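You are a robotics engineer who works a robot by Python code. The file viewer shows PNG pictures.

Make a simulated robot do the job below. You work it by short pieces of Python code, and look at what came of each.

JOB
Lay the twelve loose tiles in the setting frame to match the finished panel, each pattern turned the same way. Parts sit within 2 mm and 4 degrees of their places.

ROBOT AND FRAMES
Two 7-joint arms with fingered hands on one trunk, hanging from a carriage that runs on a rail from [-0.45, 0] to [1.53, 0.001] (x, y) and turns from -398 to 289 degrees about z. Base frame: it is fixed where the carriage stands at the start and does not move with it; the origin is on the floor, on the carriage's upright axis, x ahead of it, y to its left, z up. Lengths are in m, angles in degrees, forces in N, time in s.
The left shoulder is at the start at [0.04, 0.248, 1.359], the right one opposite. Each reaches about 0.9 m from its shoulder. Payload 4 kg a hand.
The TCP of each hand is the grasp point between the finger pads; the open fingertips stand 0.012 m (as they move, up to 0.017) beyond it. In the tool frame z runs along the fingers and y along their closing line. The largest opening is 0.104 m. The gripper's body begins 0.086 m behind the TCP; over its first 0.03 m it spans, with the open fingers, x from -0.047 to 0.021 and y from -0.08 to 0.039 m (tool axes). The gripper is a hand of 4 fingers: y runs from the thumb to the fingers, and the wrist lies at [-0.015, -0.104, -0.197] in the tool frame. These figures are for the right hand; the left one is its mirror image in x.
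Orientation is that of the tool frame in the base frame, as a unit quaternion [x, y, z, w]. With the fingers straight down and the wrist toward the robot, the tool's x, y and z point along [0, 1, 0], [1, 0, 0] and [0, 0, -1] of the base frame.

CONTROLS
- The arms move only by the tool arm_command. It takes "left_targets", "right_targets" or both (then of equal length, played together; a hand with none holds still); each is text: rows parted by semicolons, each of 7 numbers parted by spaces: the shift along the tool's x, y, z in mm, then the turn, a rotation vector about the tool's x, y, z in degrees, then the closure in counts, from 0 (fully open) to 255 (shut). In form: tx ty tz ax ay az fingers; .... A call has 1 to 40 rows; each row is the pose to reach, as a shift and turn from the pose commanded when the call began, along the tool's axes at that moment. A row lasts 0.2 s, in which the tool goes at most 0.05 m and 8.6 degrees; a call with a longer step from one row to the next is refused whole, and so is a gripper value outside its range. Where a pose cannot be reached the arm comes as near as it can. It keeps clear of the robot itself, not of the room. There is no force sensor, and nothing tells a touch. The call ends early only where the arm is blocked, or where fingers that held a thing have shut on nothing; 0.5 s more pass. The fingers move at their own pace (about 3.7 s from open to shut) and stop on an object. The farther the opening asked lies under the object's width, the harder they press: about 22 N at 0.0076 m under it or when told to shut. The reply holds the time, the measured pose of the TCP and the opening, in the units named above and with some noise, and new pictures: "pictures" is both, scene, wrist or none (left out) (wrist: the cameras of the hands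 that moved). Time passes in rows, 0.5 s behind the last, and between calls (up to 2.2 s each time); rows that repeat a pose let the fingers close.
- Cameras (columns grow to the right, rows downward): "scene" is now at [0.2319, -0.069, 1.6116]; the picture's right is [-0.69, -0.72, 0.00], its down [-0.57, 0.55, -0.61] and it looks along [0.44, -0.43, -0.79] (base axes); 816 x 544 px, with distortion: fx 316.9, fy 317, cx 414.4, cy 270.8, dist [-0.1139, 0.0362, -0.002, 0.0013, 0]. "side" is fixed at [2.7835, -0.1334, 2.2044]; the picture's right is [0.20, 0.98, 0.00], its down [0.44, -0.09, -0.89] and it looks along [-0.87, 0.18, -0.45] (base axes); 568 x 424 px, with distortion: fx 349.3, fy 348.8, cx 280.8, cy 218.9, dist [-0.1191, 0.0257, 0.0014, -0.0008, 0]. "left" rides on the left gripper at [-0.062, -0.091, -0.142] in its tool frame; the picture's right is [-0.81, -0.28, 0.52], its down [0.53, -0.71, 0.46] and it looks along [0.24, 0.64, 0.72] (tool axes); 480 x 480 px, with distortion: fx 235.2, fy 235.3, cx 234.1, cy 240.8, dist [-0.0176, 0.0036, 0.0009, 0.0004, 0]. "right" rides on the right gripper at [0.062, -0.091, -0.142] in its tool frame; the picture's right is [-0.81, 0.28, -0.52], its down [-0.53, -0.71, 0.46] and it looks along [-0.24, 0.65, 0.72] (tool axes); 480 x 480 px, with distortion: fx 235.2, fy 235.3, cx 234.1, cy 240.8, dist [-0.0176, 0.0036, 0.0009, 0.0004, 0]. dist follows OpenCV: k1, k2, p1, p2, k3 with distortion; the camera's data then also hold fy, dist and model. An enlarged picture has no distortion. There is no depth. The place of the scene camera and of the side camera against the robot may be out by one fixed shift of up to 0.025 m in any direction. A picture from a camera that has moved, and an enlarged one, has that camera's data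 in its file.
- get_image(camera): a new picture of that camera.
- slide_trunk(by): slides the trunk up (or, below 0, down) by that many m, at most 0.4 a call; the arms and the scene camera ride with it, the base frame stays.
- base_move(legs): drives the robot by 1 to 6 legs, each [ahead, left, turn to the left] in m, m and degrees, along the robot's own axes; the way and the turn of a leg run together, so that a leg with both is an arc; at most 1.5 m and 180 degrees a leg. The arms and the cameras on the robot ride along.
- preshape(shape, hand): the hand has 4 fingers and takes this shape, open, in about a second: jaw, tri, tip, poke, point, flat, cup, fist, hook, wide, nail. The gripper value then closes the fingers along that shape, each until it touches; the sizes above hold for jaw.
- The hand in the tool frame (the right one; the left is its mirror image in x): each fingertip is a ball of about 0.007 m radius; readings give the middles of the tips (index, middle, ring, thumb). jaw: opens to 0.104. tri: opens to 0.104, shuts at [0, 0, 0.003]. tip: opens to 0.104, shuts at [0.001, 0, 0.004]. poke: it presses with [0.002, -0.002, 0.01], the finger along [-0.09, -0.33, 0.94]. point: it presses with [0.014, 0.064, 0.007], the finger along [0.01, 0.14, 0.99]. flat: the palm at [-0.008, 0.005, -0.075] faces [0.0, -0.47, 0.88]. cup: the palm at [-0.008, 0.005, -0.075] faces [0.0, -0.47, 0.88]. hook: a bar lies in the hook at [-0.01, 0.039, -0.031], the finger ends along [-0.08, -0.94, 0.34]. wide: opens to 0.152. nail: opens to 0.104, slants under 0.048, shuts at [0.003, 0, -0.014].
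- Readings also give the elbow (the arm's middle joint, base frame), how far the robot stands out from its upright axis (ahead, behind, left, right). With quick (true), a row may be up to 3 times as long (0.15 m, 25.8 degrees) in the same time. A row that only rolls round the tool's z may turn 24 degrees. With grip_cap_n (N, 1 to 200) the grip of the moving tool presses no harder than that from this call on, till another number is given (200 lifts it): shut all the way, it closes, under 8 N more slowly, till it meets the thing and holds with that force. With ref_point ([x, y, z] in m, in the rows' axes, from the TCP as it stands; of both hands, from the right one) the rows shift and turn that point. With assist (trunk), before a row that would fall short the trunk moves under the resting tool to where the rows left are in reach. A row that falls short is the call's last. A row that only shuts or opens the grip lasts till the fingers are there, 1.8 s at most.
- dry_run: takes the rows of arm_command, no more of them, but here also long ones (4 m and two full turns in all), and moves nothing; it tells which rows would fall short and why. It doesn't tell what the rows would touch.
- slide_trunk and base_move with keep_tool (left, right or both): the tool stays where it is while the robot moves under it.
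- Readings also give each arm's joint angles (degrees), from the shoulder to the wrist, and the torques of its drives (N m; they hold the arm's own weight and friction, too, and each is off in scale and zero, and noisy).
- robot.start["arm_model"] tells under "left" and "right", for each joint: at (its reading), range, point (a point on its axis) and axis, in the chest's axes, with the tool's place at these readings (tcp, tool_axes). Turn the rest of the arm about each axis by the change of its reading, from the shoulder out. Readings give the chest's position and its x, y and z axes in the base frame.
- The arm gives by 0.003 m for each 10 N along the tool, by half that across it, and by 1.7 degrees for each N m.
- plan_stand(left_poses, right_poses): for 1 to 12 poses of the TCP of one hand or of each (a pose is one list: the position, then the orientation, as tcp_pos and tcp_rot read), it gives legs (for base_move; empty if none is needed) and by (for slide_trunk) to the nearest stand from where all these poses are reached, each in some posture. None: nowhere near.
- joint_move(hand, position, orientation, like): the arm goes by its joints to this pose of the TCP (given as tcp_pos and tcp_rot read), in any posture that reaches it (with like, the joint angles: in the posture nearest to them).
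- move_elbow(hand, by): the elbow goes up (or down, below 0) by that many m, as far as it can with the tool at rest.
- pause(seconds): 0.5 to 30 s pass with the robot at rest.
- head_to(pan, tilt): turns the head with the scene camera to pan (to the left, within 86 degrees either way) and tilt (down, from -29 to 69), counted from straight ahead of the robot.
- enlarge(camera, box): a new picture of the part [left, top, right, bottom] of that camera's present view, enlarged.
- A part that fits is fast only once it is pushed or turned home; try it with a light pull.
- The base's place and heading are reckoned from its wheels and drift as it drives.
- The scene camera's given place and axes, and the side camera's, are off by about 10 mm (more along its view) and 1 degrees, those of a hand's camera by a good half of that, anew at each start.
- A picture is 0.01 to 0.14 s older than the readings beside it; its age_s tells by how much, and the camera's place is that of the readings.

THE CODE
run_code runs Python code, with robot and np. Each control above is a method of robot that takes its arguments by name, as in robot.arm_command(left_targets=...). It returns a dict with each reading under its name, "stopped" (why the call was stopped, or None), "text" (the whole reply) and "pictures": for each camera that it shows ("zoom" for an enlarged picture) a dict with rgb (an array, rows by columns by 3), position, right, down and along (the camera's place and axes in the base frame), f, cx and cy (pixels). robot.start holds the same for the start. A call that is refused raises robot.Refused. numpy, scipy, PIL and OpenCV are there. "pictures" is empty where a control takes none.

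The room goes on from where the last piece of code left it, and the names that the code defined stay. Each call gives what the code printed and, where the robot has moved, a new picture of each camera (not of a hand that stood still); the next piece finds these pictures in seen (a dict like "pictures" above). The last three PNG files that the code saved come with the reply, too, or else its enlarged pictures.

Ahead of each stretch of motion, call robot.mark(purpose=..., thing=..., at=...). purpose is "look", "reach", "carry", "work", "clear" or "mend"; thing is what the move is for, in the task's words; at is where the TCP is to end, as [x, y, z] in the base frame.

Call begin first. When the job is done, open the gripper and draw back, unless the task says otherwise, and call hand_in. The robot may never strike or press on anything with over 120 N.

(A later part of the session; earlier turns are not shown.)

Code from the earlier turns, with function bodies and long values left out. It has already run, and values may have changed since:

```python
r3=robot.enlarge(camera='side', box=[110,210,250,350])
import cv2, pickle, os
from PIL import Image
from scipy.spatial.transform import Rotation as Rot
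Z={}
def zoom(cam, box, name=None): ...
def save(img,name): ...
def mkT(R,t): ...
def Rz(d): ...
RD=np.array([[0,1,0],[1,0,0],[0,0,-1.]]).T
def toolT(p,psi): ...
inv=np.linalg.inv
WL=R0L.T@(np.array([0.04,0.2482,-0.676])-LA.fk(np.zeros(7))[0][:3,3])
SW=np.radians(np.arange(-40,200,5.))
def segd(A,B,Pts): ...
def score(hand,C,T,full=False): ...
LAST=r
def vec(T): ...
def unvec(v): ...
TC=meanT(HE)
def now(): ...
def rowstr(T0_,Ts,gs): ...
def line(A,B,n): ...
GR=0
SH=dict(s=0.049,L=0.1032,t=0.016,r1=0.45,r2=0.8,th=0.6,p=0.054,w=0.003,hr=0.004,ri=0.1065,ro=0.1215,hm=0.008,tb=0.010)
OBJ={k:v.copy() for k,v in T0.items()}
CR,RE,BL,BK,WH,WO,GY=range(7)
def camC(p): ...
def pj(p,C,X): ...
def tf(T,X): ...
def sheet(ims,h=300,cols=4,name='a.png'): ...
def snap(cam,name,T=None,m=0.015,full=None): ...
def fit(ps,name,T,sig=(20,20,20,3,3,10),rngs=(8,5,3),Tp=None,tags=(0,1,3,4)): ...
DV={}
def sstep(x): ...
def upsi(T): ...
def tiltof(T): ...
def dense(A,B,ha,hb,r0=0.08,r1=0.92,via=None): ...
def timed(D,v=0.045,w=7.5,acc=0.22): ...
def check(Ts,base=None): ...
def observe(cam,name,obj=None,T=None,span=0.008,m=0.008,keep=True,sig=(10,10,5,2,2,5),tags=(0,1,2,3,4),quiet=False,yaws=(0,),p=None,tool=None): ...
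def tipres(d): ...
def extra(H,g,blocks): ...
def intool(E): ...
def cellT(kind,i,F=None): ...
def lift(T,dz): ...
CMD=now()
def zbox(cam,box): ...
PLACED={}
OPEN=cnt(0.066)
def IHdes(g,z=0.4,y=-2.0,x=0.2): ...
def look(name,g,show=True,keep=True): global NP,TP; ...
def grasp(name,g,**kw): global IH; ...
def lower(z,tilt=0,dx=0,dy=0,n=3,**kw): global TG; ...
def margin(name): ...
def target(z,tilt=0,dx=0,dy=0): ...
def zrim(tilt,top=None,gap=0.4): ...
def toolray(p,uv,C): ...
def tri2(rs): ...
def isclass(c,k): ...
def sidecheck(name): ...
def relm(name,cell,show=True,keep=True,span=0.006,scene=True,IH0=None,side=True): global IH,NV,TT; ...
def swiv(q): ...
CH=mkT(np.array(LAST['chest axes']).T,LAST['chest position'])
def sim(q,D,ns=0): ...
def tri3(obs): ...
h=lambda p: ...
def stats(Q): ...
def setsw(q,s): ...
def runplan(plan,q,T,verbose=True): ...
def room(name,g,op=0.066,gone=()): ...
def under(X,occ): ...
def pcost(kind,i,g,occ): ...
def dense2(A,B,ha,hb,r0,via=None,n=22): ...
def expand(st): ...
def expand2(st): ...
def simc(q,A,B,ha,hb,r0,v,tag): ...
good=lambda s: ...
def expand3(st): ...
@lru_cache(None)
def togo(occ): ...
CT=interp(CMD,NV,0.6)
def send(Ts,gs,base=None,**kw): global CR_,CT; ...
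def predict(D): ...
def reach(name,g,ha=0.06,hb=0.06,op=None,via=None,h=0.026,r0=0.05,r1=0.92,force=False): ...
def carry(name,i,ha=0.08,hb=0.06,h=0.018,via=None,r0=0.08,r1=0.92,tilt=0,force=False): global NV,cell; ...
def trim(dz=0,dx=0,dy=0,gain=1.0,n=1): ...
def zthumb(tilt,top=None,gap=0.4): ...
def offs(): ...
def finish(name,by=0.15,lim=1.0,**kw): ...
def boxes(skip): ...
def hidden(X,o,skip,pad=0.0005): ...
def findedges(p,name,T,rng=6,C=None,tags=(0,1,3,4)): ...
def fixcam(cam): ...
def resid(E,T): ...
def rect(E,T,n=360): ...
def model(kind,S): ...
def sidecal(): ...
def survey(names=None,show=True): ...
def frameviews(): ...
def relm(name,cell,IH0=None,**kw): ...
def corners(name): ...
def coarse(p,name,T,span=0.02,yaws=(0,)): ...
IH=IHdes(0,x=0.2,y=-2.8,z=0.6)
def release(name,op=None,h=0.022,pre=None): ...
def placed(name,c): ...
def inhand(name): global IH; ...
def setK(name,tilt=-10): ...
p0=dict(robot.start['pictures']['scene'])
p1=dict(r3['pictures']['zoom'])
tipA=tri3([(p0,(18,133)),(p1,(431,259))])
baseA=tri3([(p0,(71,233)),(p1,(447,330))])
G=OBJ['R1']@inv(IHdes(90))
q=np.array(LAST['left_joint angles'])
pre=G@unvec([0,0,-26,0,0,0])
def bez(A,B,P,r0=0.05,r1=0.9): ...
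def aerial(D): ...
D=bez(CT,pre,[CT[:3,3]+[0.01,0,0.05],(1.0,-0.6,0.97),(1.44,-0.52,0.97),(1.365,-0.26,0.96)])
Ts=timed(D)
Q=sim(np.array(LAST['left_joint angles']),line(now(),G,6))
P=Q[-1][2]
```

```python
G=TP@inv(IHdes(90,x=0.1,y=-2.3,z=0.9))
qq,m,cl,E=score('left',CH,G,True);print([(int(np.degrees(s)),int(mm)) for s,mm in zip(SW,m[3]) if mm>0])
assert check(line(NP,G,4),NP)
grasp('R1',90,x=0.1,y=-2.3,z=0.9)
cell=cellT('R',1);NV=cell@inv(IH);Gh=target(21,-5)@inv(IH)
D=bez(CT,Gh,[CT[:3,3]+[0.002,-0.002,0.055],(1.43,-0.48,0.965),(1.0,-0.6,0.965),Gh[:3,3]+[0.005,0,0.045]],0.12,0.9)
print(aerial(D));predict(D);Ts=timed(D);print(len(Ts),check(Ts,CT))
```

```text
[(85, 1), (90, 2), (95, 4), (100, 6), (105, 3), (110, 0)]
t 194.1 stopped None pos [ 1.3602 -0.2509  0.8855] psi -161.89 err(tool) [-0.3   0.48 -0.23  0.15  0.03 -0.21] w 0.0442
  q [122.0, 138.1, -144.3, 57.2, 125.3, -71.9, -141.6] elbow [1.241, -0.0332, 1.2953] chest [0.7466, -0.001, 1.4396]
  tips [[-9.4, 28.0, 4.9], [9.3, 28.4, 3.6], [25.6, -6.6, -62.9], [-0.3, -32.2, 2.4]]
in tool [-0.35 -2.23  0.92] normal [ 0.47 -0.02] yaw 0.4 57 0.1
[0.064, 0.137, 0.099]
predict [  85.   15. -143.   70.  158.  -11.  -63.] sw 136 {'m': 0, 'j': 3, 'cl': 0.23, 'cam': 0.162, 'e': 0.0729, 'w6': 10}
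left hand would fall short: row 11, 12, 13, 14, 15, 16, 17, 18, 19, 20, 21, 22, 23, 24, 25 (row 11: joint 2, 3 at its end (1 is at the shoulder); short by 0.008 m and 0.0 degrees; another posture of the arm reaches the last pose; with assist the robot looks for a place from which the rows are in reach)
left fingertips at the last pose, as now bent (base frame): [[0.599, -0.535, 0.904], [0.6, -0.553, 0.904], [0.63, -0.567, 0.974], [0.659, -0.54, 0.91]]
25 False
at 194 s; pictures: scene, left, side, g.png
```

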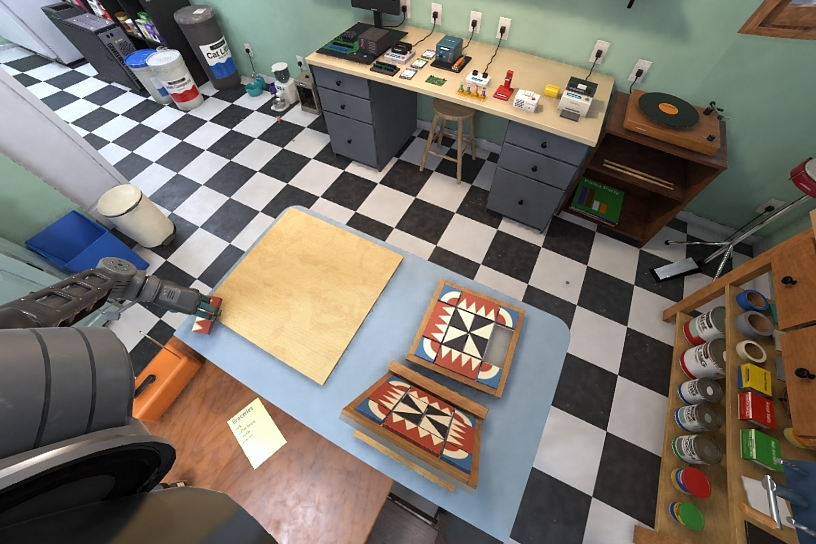

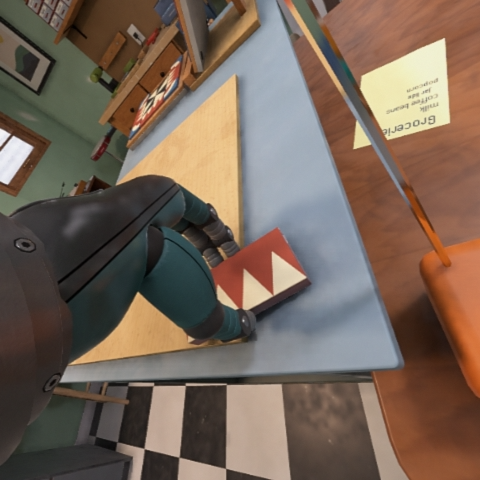

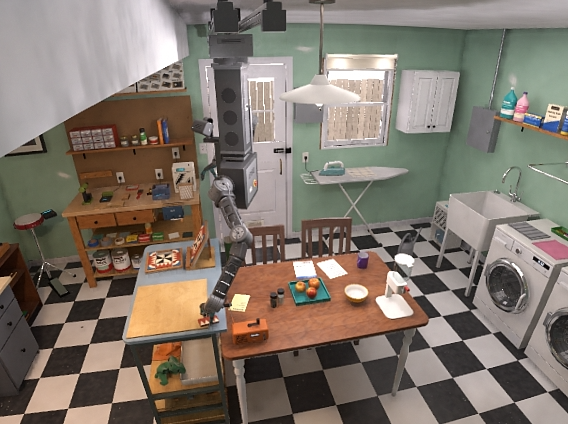

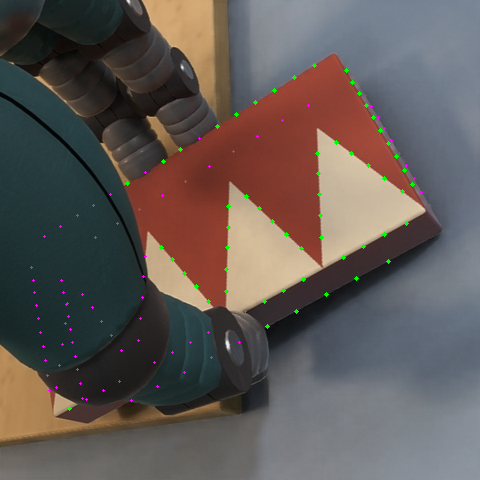

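```python
a0=CT[:3,3];res=[]
for c2 in ((1.42,-0.42,0.965),(1.38,-0.40,1.0),(1.36,-0.32,1.05)):
    for c3 in ((1.0,-0.6,0.97),(1.0,-0.45,0.98),(0.95,-0.38,1.0),(1.0,-0.5,1.08),(1.0,-0.35,1.08)):
        D=bez(CT,Gh,[a0+[0.002,-0.002,0.07],c2,c3,Gh[:3,3]+[0.005,0,0.05]],0.12,0.9);Ts=timed(D)
        t=robot.dry_run(left_targets=rowstr(CT,Ts,[255]*len(Ts)))['text'];Q=sim(np.array(LAST['left_joint angles']),D[::6])
        print(c2,c3,len(Ts),aerial(D)[0],t[:42].replace('\n',' '),np.round(Q[-1][0]),stats(Q))
```

```text
(1.42, -0.42, 0.965) (1.0, -0.6, 0.97) 24 0.064 every row is in reach left fingertips at t [  85.   16. -141.   71.  150.  -11.  -57.] {'m': 0, 'j': 3, 'cl': 0.231, 'cam': 0.163, 'e': 0.0408, 'w6': 10}
(1.42, -0.42, 0.965) (1.0, -0.45, 0.98) 24 0.064 every row is in reach left fingertips at t [  79.   21. -129.   71.  120.  -16.  -37.] {'m': 0, 'j': 3, 'cl': 0.214, 'cam': 0.145, 'e': 0.0175, 'w6': 7}
(1.42, -0.42, 0.965) (0.95, -0.38, 1.0) 24 0.064 every row is in reach left fingertips at t [  74.   24. -120.   71.  107.  -21.  -31.] {'m': 0, 'j': 3, 'cl': 0.197, 'cam': 0.128, 'e': 0.0049, 'w6': 10}
(1.42, -0.42, 0.965) (1.0, -0.5, 1.08) 24 0.064 every row is in reach left fingertips at t [  79.   21. -129.   71.  120.  -16.  -37.] {'m': 0, 'j': 3, 'cl': 0.231, 'cam': 0.163, 'e': 0.0001, 'w6': 11}
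(1.42, -0.42, 0.965) (1.0, -0.35, 1.08) 24 0.064 every row is in reach left fingertips at t [  73.   25. -119.   71.  105.  -22.  -30.] {'m': 2, 'j': 3, 'cl': 0.202, 'cam': 0.134, 'e': 0.0001, 'w6': 15}
(1.38, -0.4, 1.0) (1.0, -0.6, 0.97) 24 0.064 every row is in reach left fingertips at t [  84.   17. -139.   71.  144.  -12.  -53.] {'m': 0, 'j': 3, 'cl': 0.231, 'cam': 0.163, 'e': 0.0198, 'w6': 10}
(1.38, -0.4, 1.0) (1.0, -0.45, 0.98) 24 0.064 every row is in reach left fingertips at t [  78.   22. -127.   71.  116.  -17.  -35.] {'m': 0, 'j': 3, 'cl': 0.213, 'cam': 0.144, 'e': 0.0049, 'w6': 7}
(1.38, -0.4, 1.0) (0.95, -0.38, 1.0) 24 0.064 every row is in reach left fingertips at t [  74.   24. -120.   71.  106.  -21.  -30.] {'m': 0, 'j': 3, 'cl': 0.195, 'cam': 0.127, 'e': 0.0003, 'w6': 12}
(1.38, -0.4, 1.0) (1.0, -0.5, 1.08) 24 0.064 every row is in reach left fingertips at t [  77.   23. -125.   71.  113.  -18.  -33.] {'m': 2, 'j': 3, 'cl': 0.231, 'cam': 0.163, 'e': 0.0001, 'w6': 14}
(1.38, -0.4, 1.0) (1.0, -0.35, 1.08) 24 0.064 every row is in reach left fingertips at t [  73.   25. -117.   71.  103.  -22.  -29.] {'m': 2, 'j': 3, 'cl': 0.201, 'cam': 0.133, 'e': 0.0001, 'w6': 17}
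(1.36, -0.32, 1.05) (1.0, -0.6, 0.97) 24 0.064 every row is in reach left fingertips at t [  82.   19. -135.   71.  133.  -14.  -45.] {'m': 0, 'j': 3, 'cl': 0.231, 'cam': 0.163, 'e': 0.0018, 'w6': 11}
(1.36, -0.32, 1.05) (1.0, -0.45, 0.98) 24 0.064 every row is in reach left fingertips at t [  75.   24. -122.   71.  109.  -20.  -31.] {'m': 1, 'j': 3, 'cl': 0.208, 'cam': 0.139, 'e': 0.0001, 'w6': 11}
(1.36, -0.32, 1.05) (0.95, -0.38, 1.0) 24 0.064 every row is in reach left fingertips at t [  73.   25. -118.   71.  104.  -22.  -30.] {'m': 2, 'j': 3, 'cl': 0.189, 'cam': 0.121, 'e': 0.0001, 'w6': 16}
(1.36, -0.32, 1.05) (1.0, -0.5, 1.08) 24 0.064 every row is in reach left fingertips at t [  74.   25. -119.   71.  105.  -21.  -30.] {'m': 2, 'j': 3, 'cl': 0.23, 'cam': 0.163, 'e': 0.0001, 'w6': 18}
(1.36, -0.32, 1.05) (1.0, -0.35, 1.08) 24 0.064 every row is in reach left fingertips at t [  71.   26. -115.   71.  101.  -24.  -29.] {'m': 2, 'j': 3, 'cl': 0.196, 'cam': 0.127, 'e': 0.0001, 'w6': 20}
at 194 s; pictures: scene, side
```

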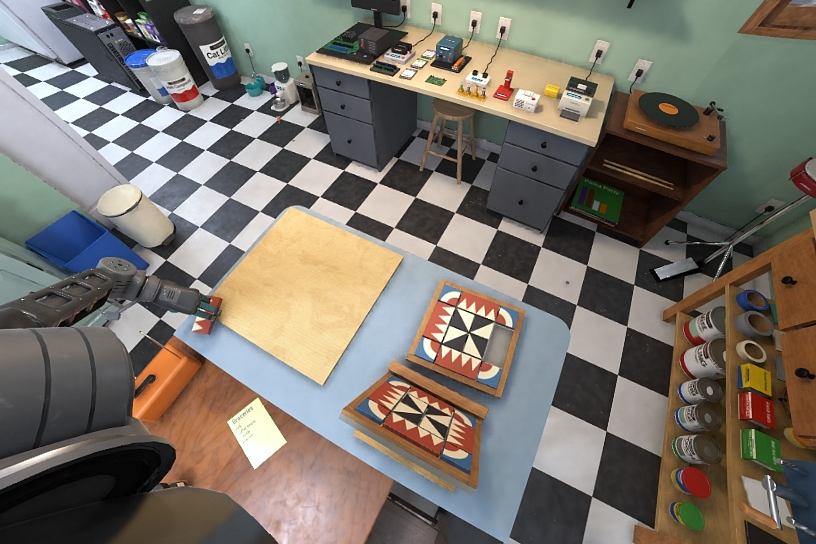

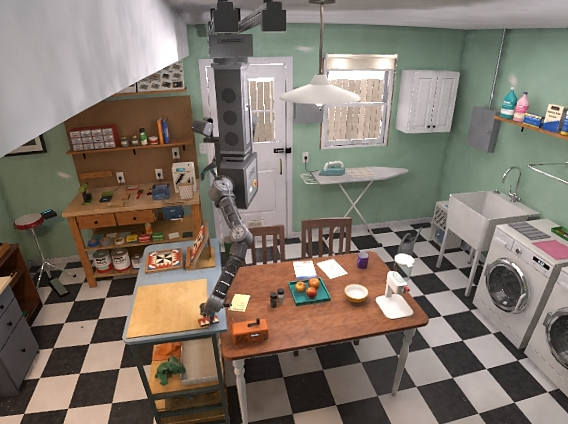

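```python
D=bez(CT,Gh,[a0+[0.002,-0.002,0.07],(1.365,-0.32,1.05),(1.0,-0.45,1.06),Gh[:3,3]+[0.005,0,0.05]],0.12,0.9);Ts=timed(D,v=0.042)
assert check(Ts,CT) and aerial(D)[0]>0.06
robot.mark(purpose='carry',thing='red border tile',at=[float(x) for x in (cell@inv(IH))[:3,3]])
r=send(Ts,255,base=CT);assert r['stopped'] is None
relm('R1',cell,span=0.003);corners('R1');
```

```text
t 199.8 stopped None pos [ 0.6253 -0.5415  0.9118] psi -176.01 err(tool) [-0.58  1.09 -1.28 -0.12  0.07  0.13] w 0.0438
  q [69.6, 26.4, -112.1, 70.4, 98.3, -24.8, -28.6] elbow [0.9756, -0.4298, 1.3244] chest [0.7467, -0.0009, 1.439]
  tips [[-9.4, 28.0, 4.9], [9.3, 28.4, 3.6], [26.1, -4.1, -65.7], [-0.3, -32.2, 2.4]]
landmarks 898 rms 0.22 frame pts 46 vision-reading [ 0.34 -0.95  1.07  0.09  0.03 -0.02] sd [0.04 0.05 0.08 0.07 0.04 0.02] scene [ 0.1  -0.23] 56 side [0.16 0.64] 63
hand only  [ 0.14  1.24 20.86 -5.29 -0.12 -0.26]
tile-cell  [ 0.25  1.05 21.19 -5.46 -0.46 -0.37] sd [0.07 0.11 0.17 0.25 0.27 0.16] [(57, 0.24), (61, 0.29), (74, 0.41)]
in tool [-0.36 -2.31  0.88] normal [1.01 0.46] yaw -0.21  off in tool axes [ -0.04  -0.8  -21.2 ]
  corner thumb  x-1 off x,y [-0.18 -0.46] height 24.05
  corner thumb  x+1 off x,y [-0.19  0.16] height 23.18
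  corner finger x-1 off x,y [-0.52 -0.68] height 19.33
  corner finger x+1 off x,y [-0.53 -0.06] height 18.46
at 200 s; pictures: scene, left, side, a.png
```

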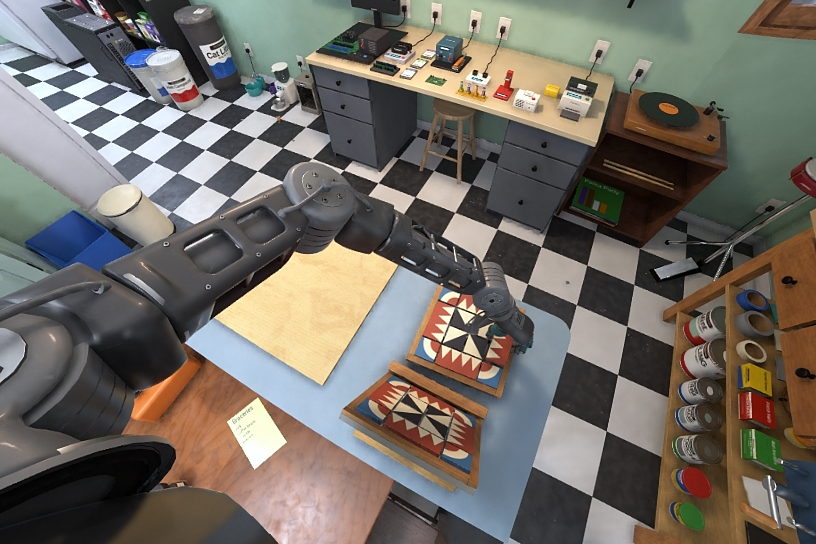

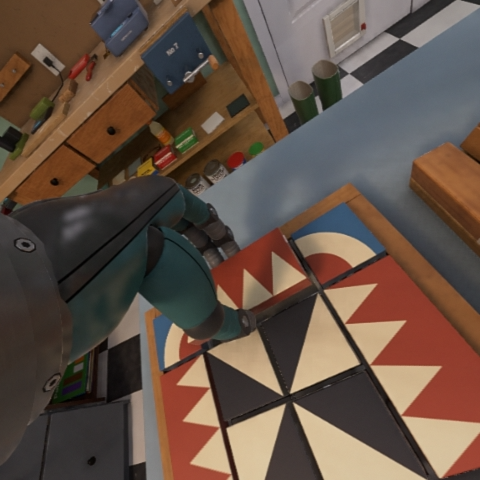

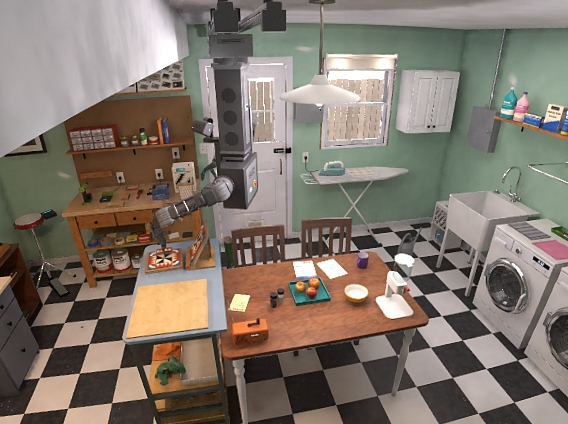

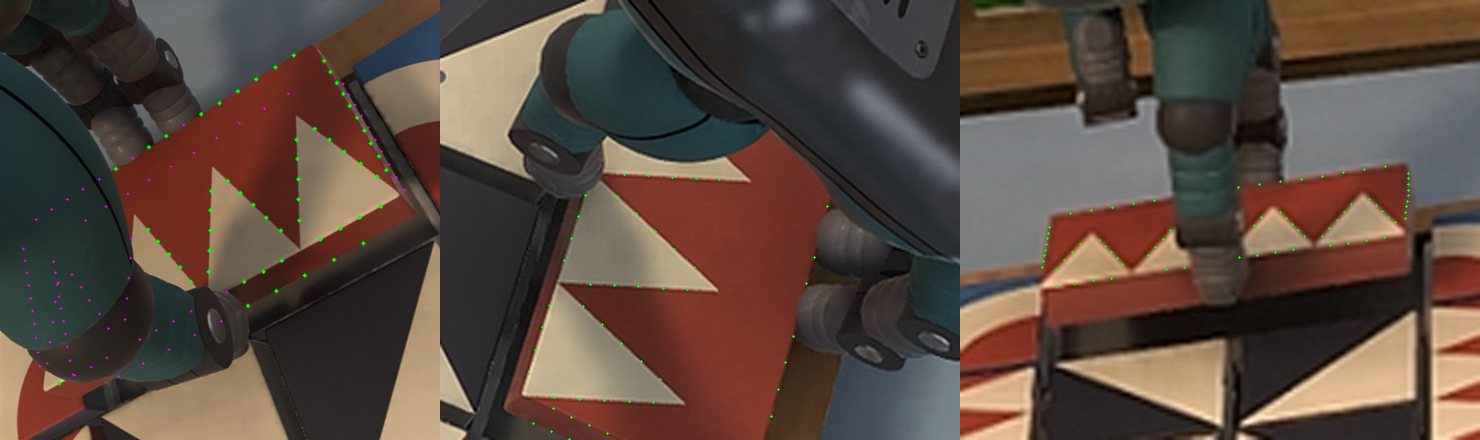

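```python
lower(8.5,-5.4,dy=-0.1,n=4);G1=CMD.copy()
relm('R1',cell,span=0.0015);corners('R1');print('arm miss',np.round(vec(inv(G1)@NV),2),'limits',zthumb(-5.4,SH['t']*1e3),zrim(-5.4))
```

```text
aim [ 0.    0.94  8.45 -5.4  -0.   -0.  ]
t 201.1 stopped None pos [ 0.6268 -0.5417  0.8993] psi -175.36 err(tool) [-0.23 -0.41 -1.17  0.26  0.16 -0.23] w 0.044
  q [68.2, 25.4, -112.2, 68.6, 97.4, -23.8, -28.3] elbow [0.9708, -0.426, 1.3159] chest [0.7468, -0.001, 1.439]
  tips [[-9.4, 28.0, 4.9], [9.3, 28.4, 3.6], [26.1, -4.1, -65.7], [-0.3, -32.2, 2.4]]
landmarks 855 rms 0.24 frame pts 48 vision-reading [ 0.37 -0.09  1.42  0.03 -0.1   0.05] sd [0.04 0.03 0.07 0.07 0.04 0.02] scene [ 0.16 -0.07] 50 side [0.17 0.64] 63
hand only  [-0.22  0.55  7.96 -5.66  0.29  0.25]
tile-cell  [-0.11  0.37  8.42 -5.65  0.11  0.21] sd [0.07 0.11 0.19 0.3  0.3  0.16] [(58, 0.27), (62, 0.32), (67, 0.54)]
in tool [-0.38 -2.36  0.73] normal [0.96 0.43] yaw -0.23  off in tool axes [ 0.27 -0.4  -8.41]
  corner thumb  x-1 off x,y [ 0.04 -0.68] height 10.82
  corner thumb  x+1 off x,y [ 0.04 -1.05] height 11.04
  corner finger x-1 off x,y [ 0.23 -0.92] height 5.93
  corner finger x+1 off x,y [ 0.23 -1.3 ] height 6.15
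arm miss [ 0.14 -0.51  0.25  0.29  0.05 -0.18] limits 8.383097630765597 8.28226999060298
at 201 s; pictures: scene, left, side, a.png
```

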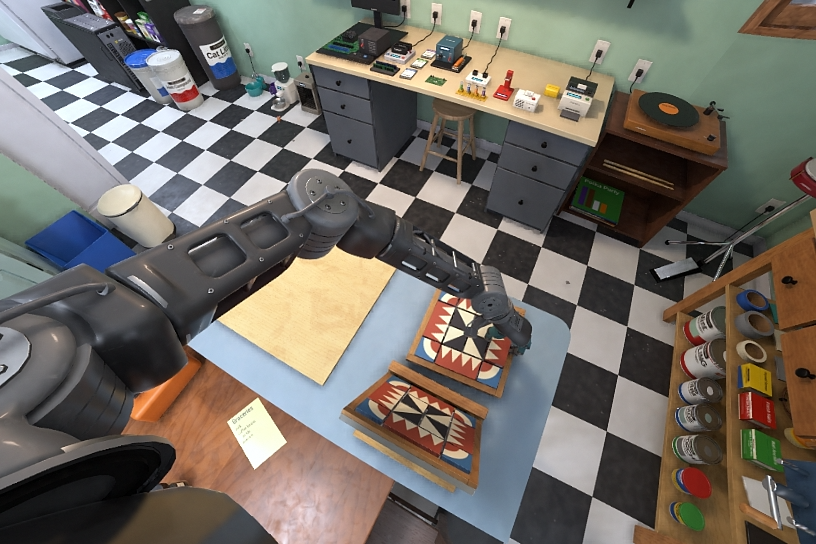

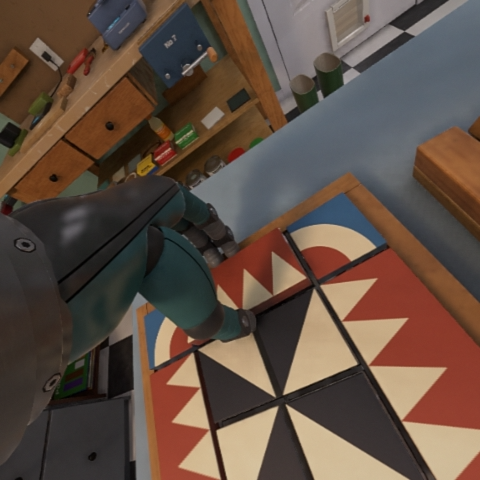

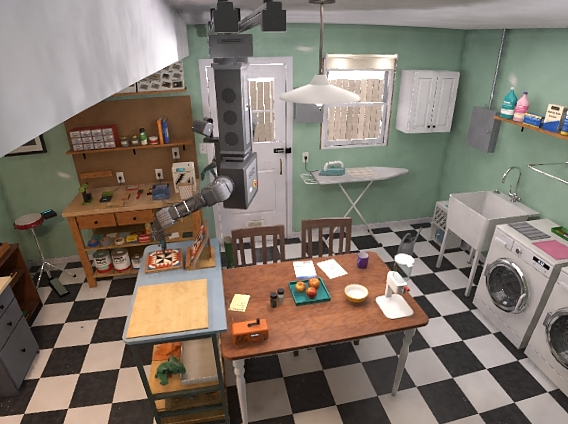

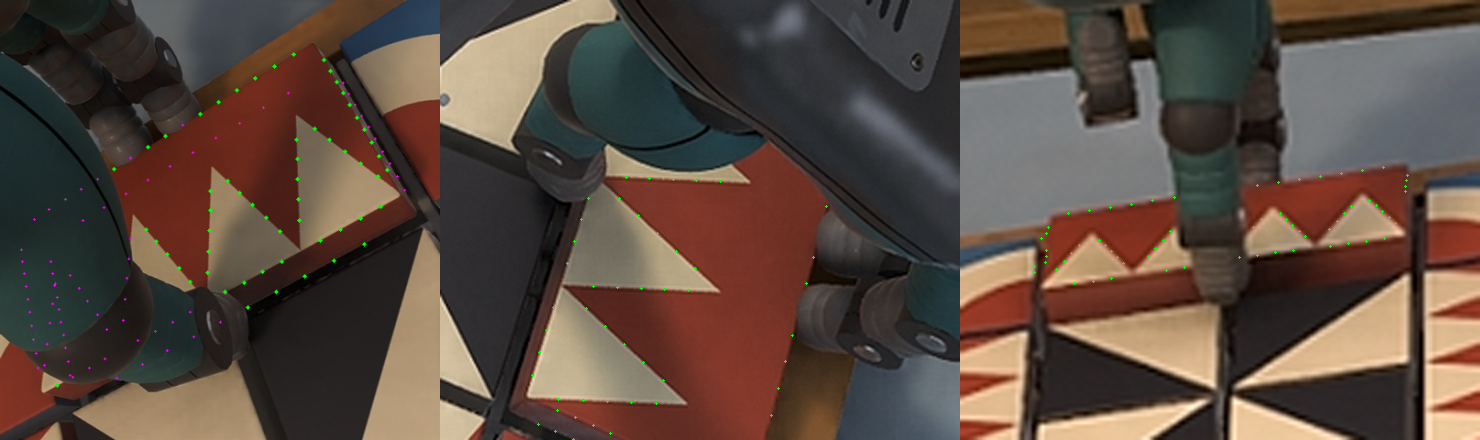

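```python
R1_=cell[:3,:3]@np.round(cell[:3,:3].T@NV[:3,:3]);e=(R1_[:,0]*-0.2+R1_[:,1]*1.45)/1e3;e[2]=0.0001;R_=Rz(-0.2);c=TT[:3,3]
Gn=mkT(R_,c+e-R_@c)@NV
r=send([Gn],255,base=NV)
relm('R1',cell,span=0.0015);d,w=corners('R1')
if np.abs(d[:,0]).max()<0.45 and d[:,1].min()>-0.3: ok=release('R1',op=0.064);corners('R1')
```

```text
t 201.5 stopped None pos [ 0.625  -0.5408  0.8986] psi -175.48 err(tool) [-1.2   0.48 -0.74 -0.07  0.03 -0.14] w 0.044
  q [68.3, 25.3, -112.3, 68.6, 97.2, -23.8, -28.0] elbow [0.9708, -0.426, 1.3159] chest [0.7467, -0.0009, 1.439]
  tips [[-9.4, 28.0, 4.9], [9.3, 28.4, 3.6], [26.1, -4.1, -65.7], [-0.3, -32.2, 2.4]]
landmarks 851 rms 0.23 frame pts 48 vision-reading [ 0.6  -0.73  0.43  0.05 -0.07 -0.04] sd [0.04 0.03 0.07 0.07 0.04 0.02] scene [ 0.1  -0.19] 51 side [0.15 0.64] 62
hand only  [ 0.55  1.76  8.35 -5.67  0.38  0.17]
tile-cell  [ 0.56  1.73  8.34 -5.67  0.06  0.1 ] sd [0.07 0.11 0.18 0.29 0.28 0.16] [(58, 0.2), (61, 0.31), (70, 0.34)]
in tool [-0.25 -2.18  1.22] normal [0.99 0.47] yaw -0.32  off in tool axes [-0.41  0.96 -8.47]
  corner thumb  x-1 off x,y [-0.59  0.58] height 10.80
  corner thumb  x+1 off x,y [-0.59  0.4 ] height 10.92
  corner finger x-1 off x,y [-0.5   0.34] height 5.90
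  corner finger x+1 off x,y [-0.5   0.16] height 6.02
at 202 s; pictures: scene, side, a.png
```

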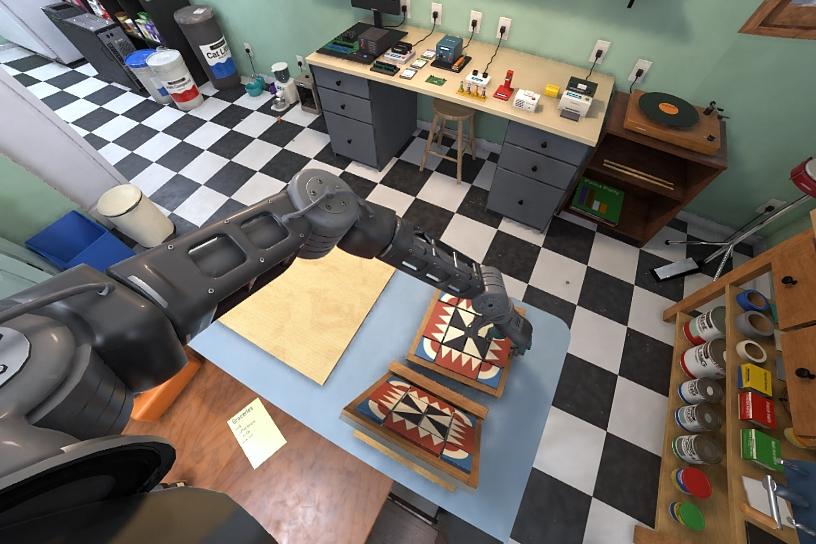

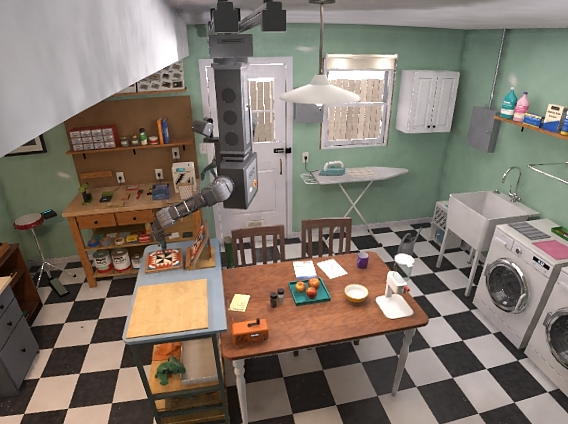

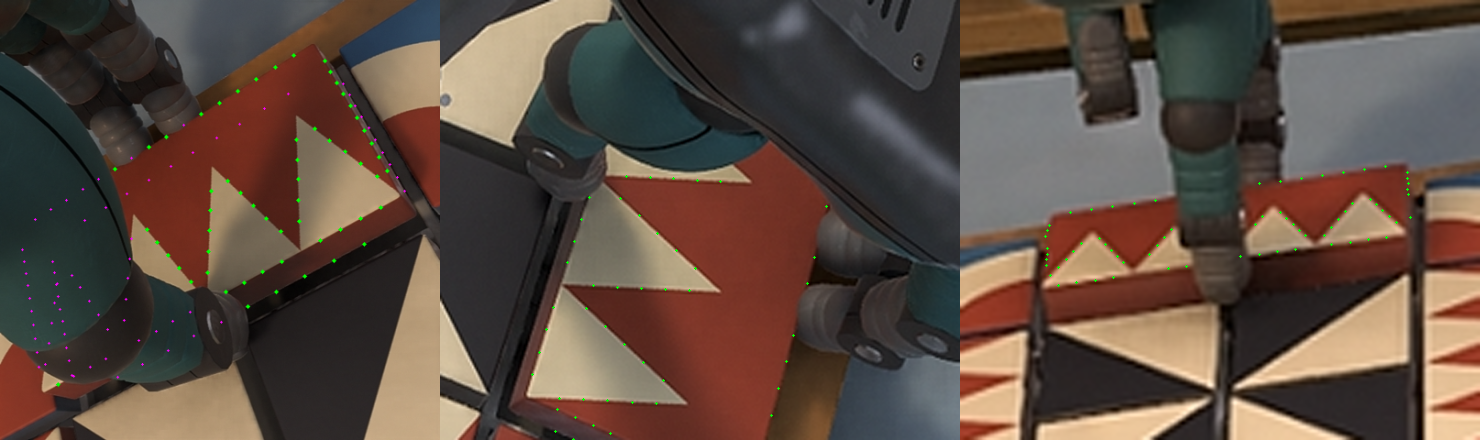

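```python
Gn=mkT(np.eye(3),R1_[:,0]*0.00045)@NV
r=send([Gn],255,base=NV)
relm('R1',cell,span=0.0015);d,w=corners('R1')
if np.abs(d[:,0]).max()<0.42 and d[:,1].min()>-0.3: ok=release('R1',op=0.064);corners('R1')
```

```text
t 202.7 stopped None pos [ 0.6244 -0.5409  0.8988] psi -175.47 err(tool) [-1.    1.29 -0.63  0.04  0.03  0.04] w 0.044
  q [68.2, 25.1, -112.1, 68.3, 97.4, -24.0, -28.2] elbow [0.969, -0.4266, 1.3169] chest [0.7468, -0.0009, 1.439]
  tips [[-9.4, 28.0, 4.9], [9.3, 28.4, 3.6], [26.1, -4.1, -65.7], [1.1, -33.2, 3.2]]
landmarks 846 rms 0.25 frame pts 48 vision-reading [ 0.81 -0.73  0.93  0.04 -0.05 -0.  ] sd [0.04 0.03 0.07 0.07 0.04 0.02] scene [ 0.14 -0.23] 50 side [0.18 0.63] 62
hand only  [ 0.27  1.88  8.05 -5.92 -0.05  0.02]
tile-cell  [ 0.32  1.77  8.27 -5.97 -0.3  -0.04] sd [0.07 0.11 0.18 0.28 0.28 0.16] [(58, 0.22), (63, 0.4), (72, 0.27)]
in tool [-0.28 -2.69  0.98] normal [1.33 0.69] yaw -0.41  off in tool axes [-0.18  1.   -8.41]
  corner thumb  x-1 off x,y [-0.37  0.45] height 11.21
  corner thumb  x+1 off x,y [-0.37  0.5 ] height 10.65
  corner finger x-1 off x,y [-0.42  0.18] height 6.05
  corner finger x+1 off x,y [-0.42  0.23] height 5.49
t 204.6 stopped None pos [ 0.6252 -0.5433  0.9209] psi -175.34 err(tool) [ 1.59  0.1  -0.93 -0.06  0.1  -0.13] w 0.0649
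  q [71.0, 26.8, -112.7, 72.3, 95.2, -25.0, -24.3] elbow [0.9797, -0.4343, 1.3286] chest [0.7467, -0.001, 1.439]
  tips [[-9.5, 38.8, 4.6], [8.8, 38.9, 3.2], [25.1, -7.1, -55.9], [-0.1, -41.3, 3.2]]
landmarks 900 rms 0.20 frame pts 62 vision-reading [-0.7   0.34  0.55  0.02 -0.04  0.08] sd [0.05 0.06 0.08 0.07 0.04 0.02] scene [ 0.13 -0.15] 56 side [0.17 0.64] 64
hand only  [ 0.1  -0.18 -0.15  0.48  0.11 -0.1 ]
tile-cell  [ 0.2  -0.29  0.27  0.62 -0.37 -0.15] sd [0.07 0.09 0.22 0.44 0.31 0.14] [(66, 0.27), (62, 0.35), (73, 0.38)]
in tool [-1.64 -2.43 31.43] normal [ 1.51 -5.85] yaw -0.59  off in tool axes [-0.19 -0.32 -0.24]
release shift of underside (tool axes) [ 0.11 -0.48  8.08]
SEATED
  corner thumb  x-1 off x,y [-0.22 -0.28] height 0.33
  corner thumb  x+1 off x,y [-0.23 -0.  ] height -0.34
  corner finger x-1 off x,y [-0.35 -0.28] height 0.87
  corner finger x+1 off x,y [-0.35 -0.01] height 0.20
at 205 s; pictures: scene, left, side, a.png
```

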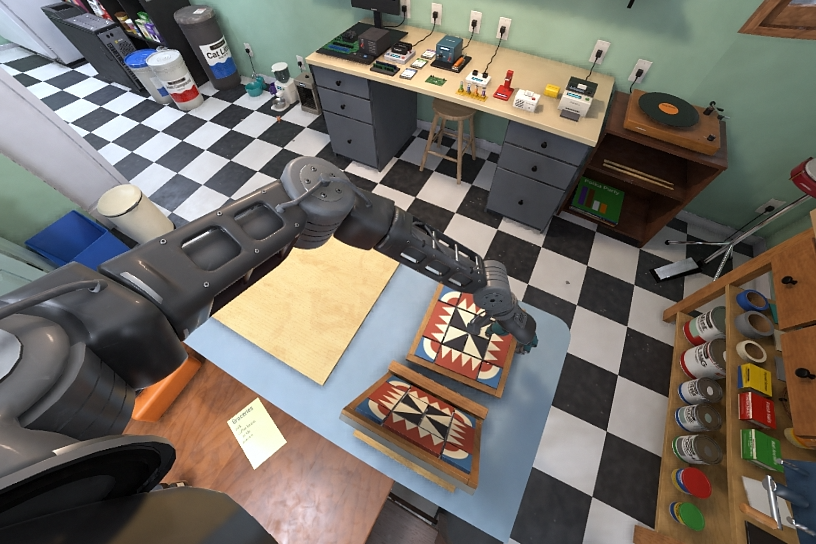

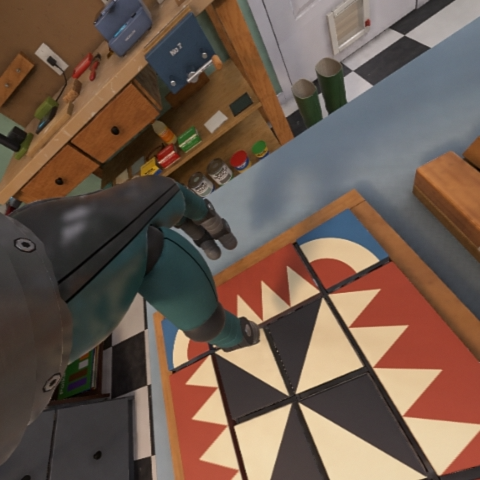

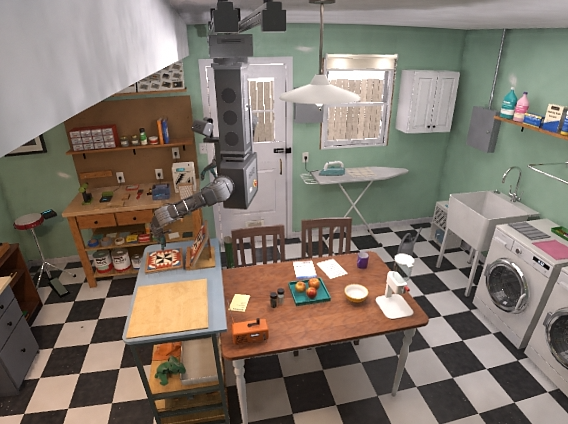

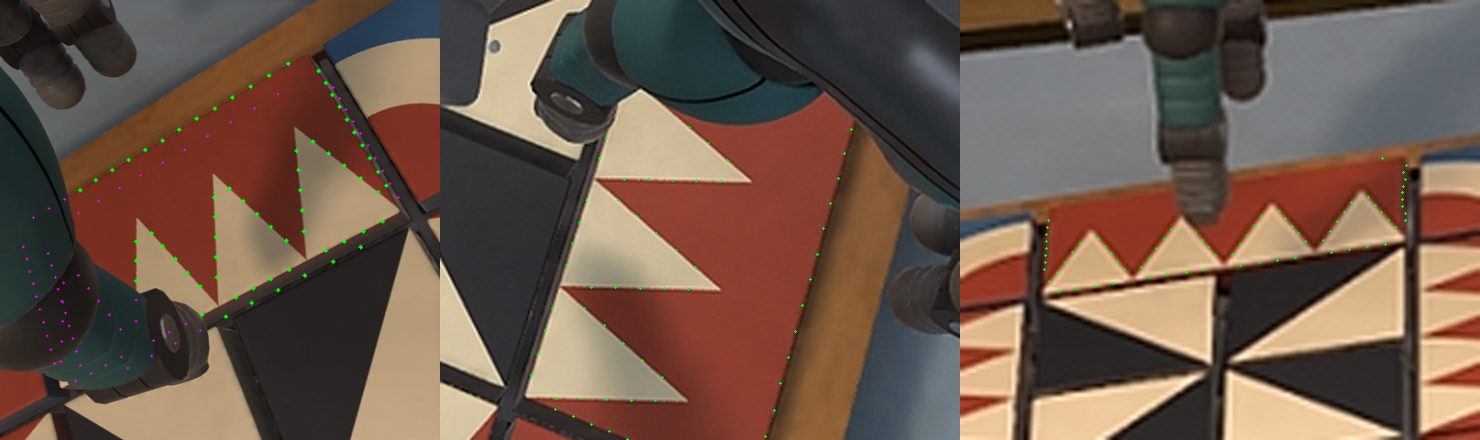

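```python
placed('R1',('R',1))
Gb=toolT([0.93,-0.66,1.03],-176)
D=dense(CT,Gb,0.08,0.0);Ts=timed(D);s=predict(D);assert check(Ts,CT) and s['cl']>0.03
robot.mark(purpose='clear',thing='setting frame with the laid tiles',at=[0.93,-0.66,1.03])
r=send(Ts,list(np.linspace(GR,0,len(Ts)+1)[1:]),base=CT)
```

```text
predict [ 69.  63. -94.  71. 129. -51. -79.] sw 103 {'m': 33, 'j': 3, 'cl': 0.227, 'cam': 0.164, 'e': 0.0001, 'w6': 24}
t 207.7 stopped None pos [ 0.9283 -0.6598  1.0285] psi -176.17 err(tool) [-0.36  1.66  1.47 -0.52 -0.19  0.17] w 0.0977
  q [68.9, 62.7, -94.2, 69.7, 130.1, -51.1, -80.3] elbow [1.1655, -0.3742, 1.3701] chest [0.7467, -0.001, 1.4393]
  tips [[-8.7, 56.9, 3.0], [9.3, 59.7, 3.9], [25.1, -7.1, -55.9], [1.1, -58.5, 2.7]]
at 208 s; pictures: scene, left, side
```

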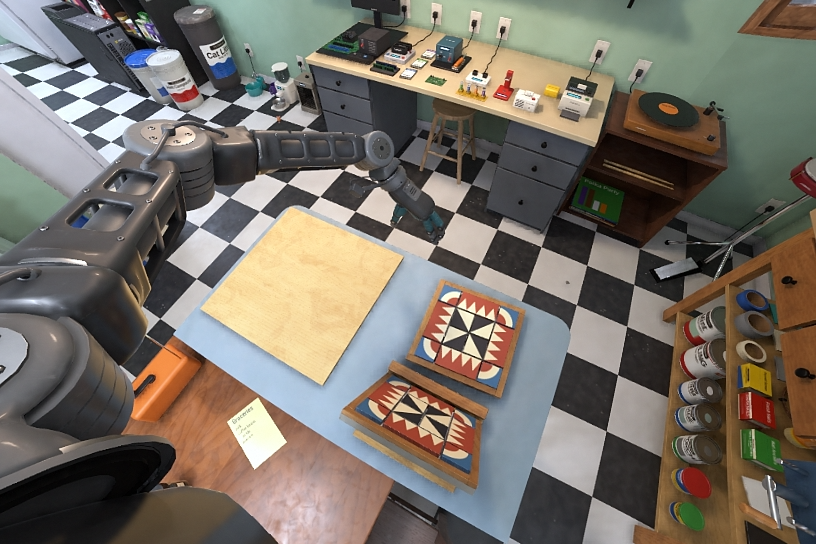

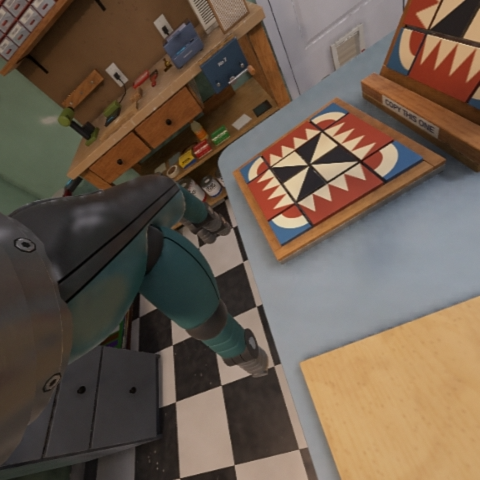

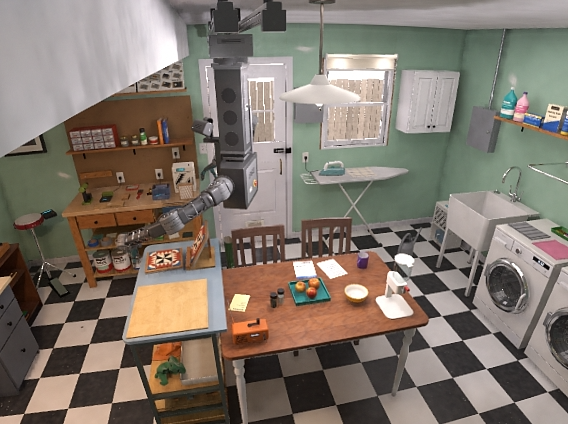

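```python
TF,EF,sdF=frameviews();W=OBJ['F']@inv(TF);pz=zbox('left',[0,0,480,480]);dvl=vec(inv(camC(pz))@W@camC(pz));print(np.round(dvl,2))
dv={c:fixcam(c)[0] for c in ('scene','side')};dv['left']=dvl
_fe2=findedges
def findedges(p,name,T,rng=6,C=None,tags=(0,1,3,4)):
    E=_fe2(p,name,T,rng,C,tags)
    if name[0]=='K':
        M=model('K',SH)[E['idx']];k=(M[:,6]==CR)|(M[:,11]==1)
        for kk in ('idx','uv','n','w'): E[kk]=E[kk][k]
    return E
for n in sorted(PLACED):
    c=cellT(*PLACED[n]);ps=[]
    for cam in dv:
        p=snap(cam,n,c,0.08 if cam=='side' else 0.004);p['dv']=dv[cam];ps.append(p)
    T6,Es,s_=fit(ps,n,c,sig=(3,3,3,4,4,3),rngs=(6,3,2),tags=(0,1))
    print(n,PLACED[n],np.round(vec(inv(c)@T6),2),[(len(E['idx']),round(E['rms'],2)) for E in Es])
findedges=_fe2
p=snap('scene','F',m=0.0);g=np.linspace(-0.125,0.125,700);x,y=np.meshgrid(g,-g)
uv=pj(p,camC(p),tf(OBJ['F'],np.c_[x.ravel(),y.ravel(),0*x.ravel()+SH['t']])).reshape(700,700,2).astype(np.float32)
sheet([np.array(Image.open('panel.png').convert('RGB')),cv2.remap(p['rgb'],uv[...,0],uv[...,1],cv2.INTER_CUBIC)],h=600)
sheet([snap('left','F',m=0.0)['rgb'],snap('side','F',m=0.01)['rgb']],h=640,name='b.png')
a=zoom('scene',[335,355,505,500]);save(a['rgb']//2+Z['s_panel']['rgb']//2,'c.png')
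```

```text
landmarks 1614 rms 0.15 [-1.04  1.72  0.23  0.04  0.08  0.  ]
B1 ('B', 3) [ 0.56  0.21 -0.44 -0.24  0.07  0.07] [(66, 0.34), (66, 0.26), (66, 0.44)]
B2 ('B', 2) [-0.22  0.01 -0.48  0.06 -0.31  0.29] [(66, 0.5), (58, 0.33), (66, 0.37)]
B3 ('B', 0) [ 0.02 -0.63 -0.27  0.17  0.16 -0.55] [(66, 0.46), (66, 0.31), (62, 0.38)]
B4 ('B', 1) [ 0.27 -0.57 -0.25  0.13 -0.21  0.01] [(66, 0.33), (58, 0.46), (66, 0.32)]
K1 ('K', 2) [ 0.59  0.26 -0.11  0.21  0.52  0.15] [(30, 0.49), (30, 0.29), (30, 0.17)]
K2 ('K', 3) [ 0.44 -0.05 -0.31  0.04 -0.46  0.15] [(30, 0.43), (30, 0.19), (30, 0.22)]
K3 ('K', 1) [-0.44  0.31 -0.22 -0.22 -0.25 -0.23] [(30, 0.25), (30, 0.34), (30, 0.13)]
K4 ('K', 0) [-0.11 -0.16 -0.34  0.38 -0.15 -0.23] [(30, 0.14), (29, 0.14), (30, 0.12)]
R1 ('R', 1) [ 0.11 -0.31 -0.2   0.26  0.04 -0.01] [(92, 0.62), (74, 0.42), (89, 0.38)]
R2 ('R', 2) [ 0.28  0.41 -0.55 -0.48 -0.07  0.  ] [(91, 0.37), (72, 0.32), (92, 0.3)]
R3 ('R', 3) [ 0.52 -0.2  -0.43 -0.52  0.11 -0.13] [(92, 0.36), (90, 0.34), (92, 0.28)]
R4 ('R', 0) [ 0.26 -0.33 -0.36 -0.02  0.1   0.15] [(92, 0.37), (71, 0.36), (92, 0.24)]
at 217 s; pictures: a.png, b.png, c.png
```

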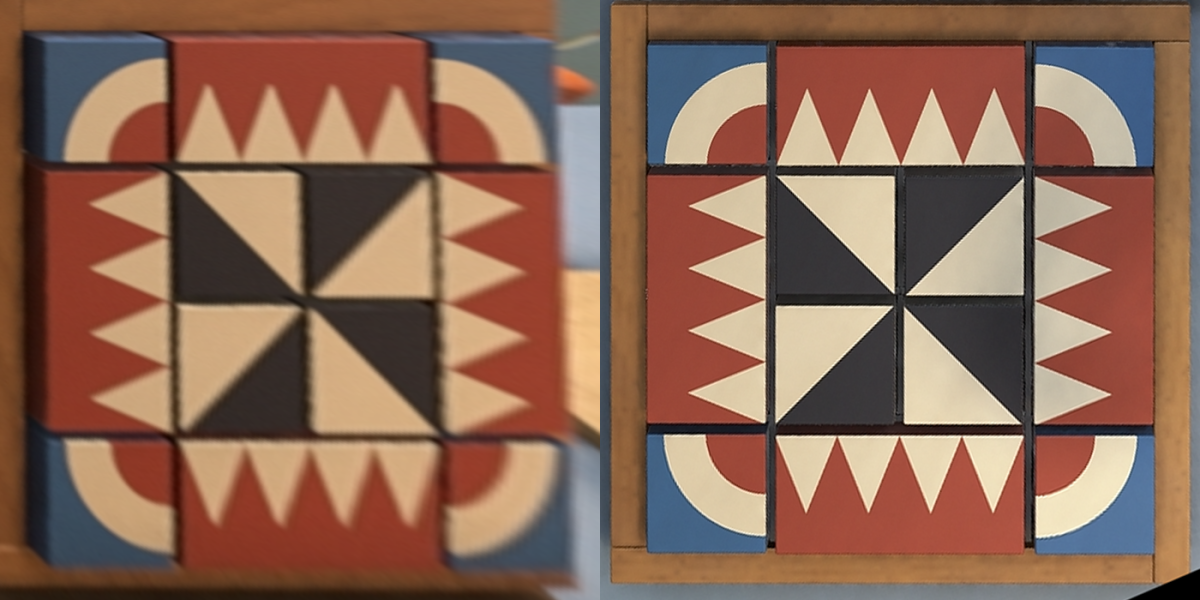

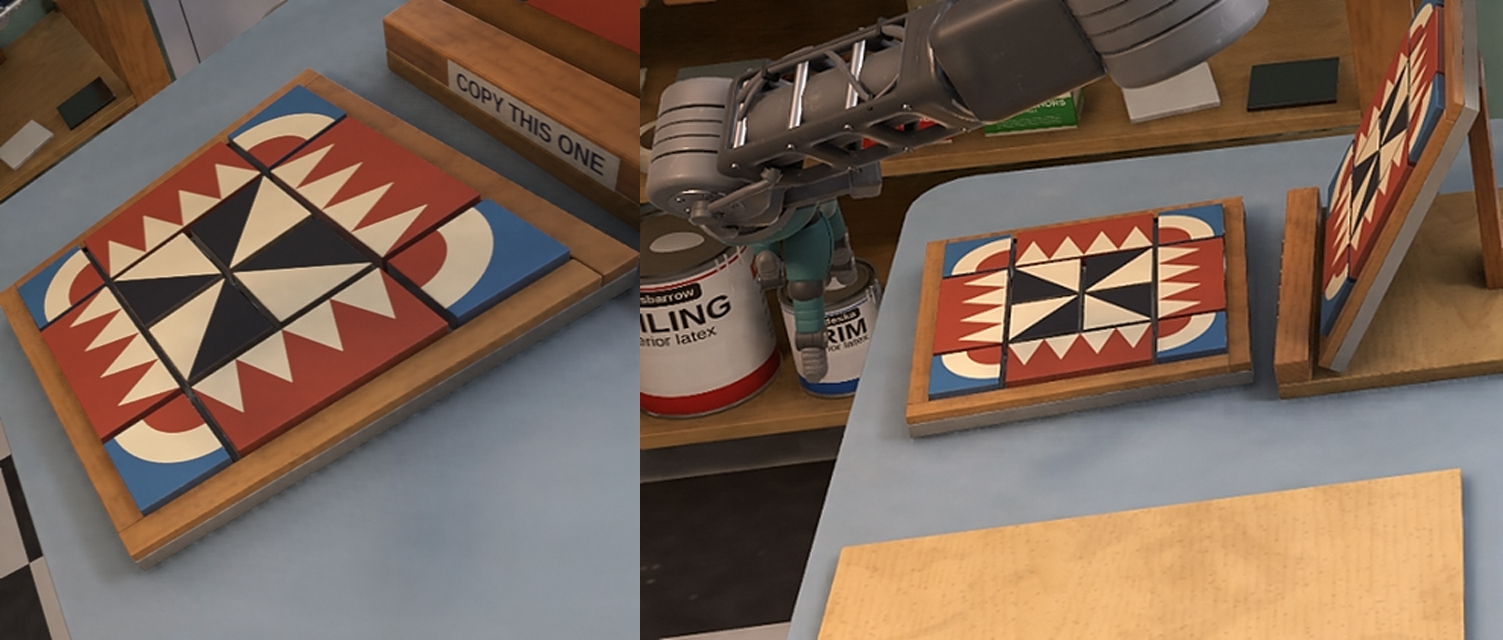

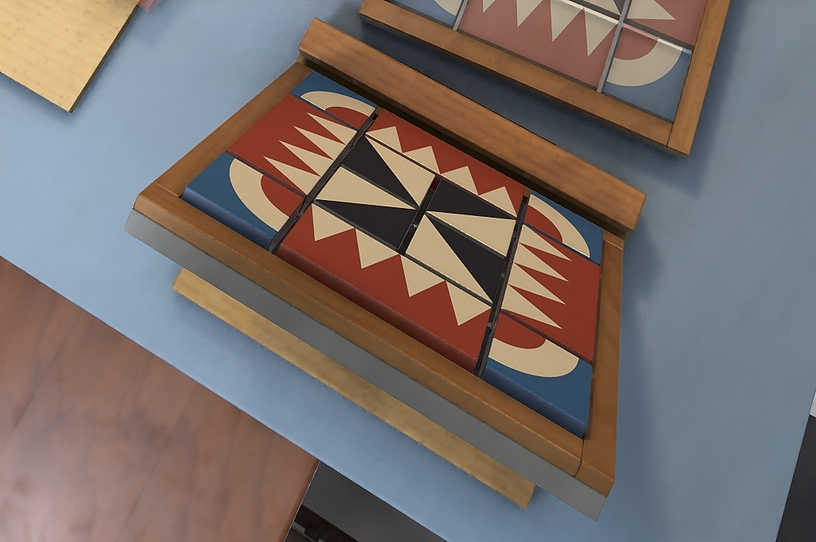

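Request:
hand_in()

```text
Handed in.
```

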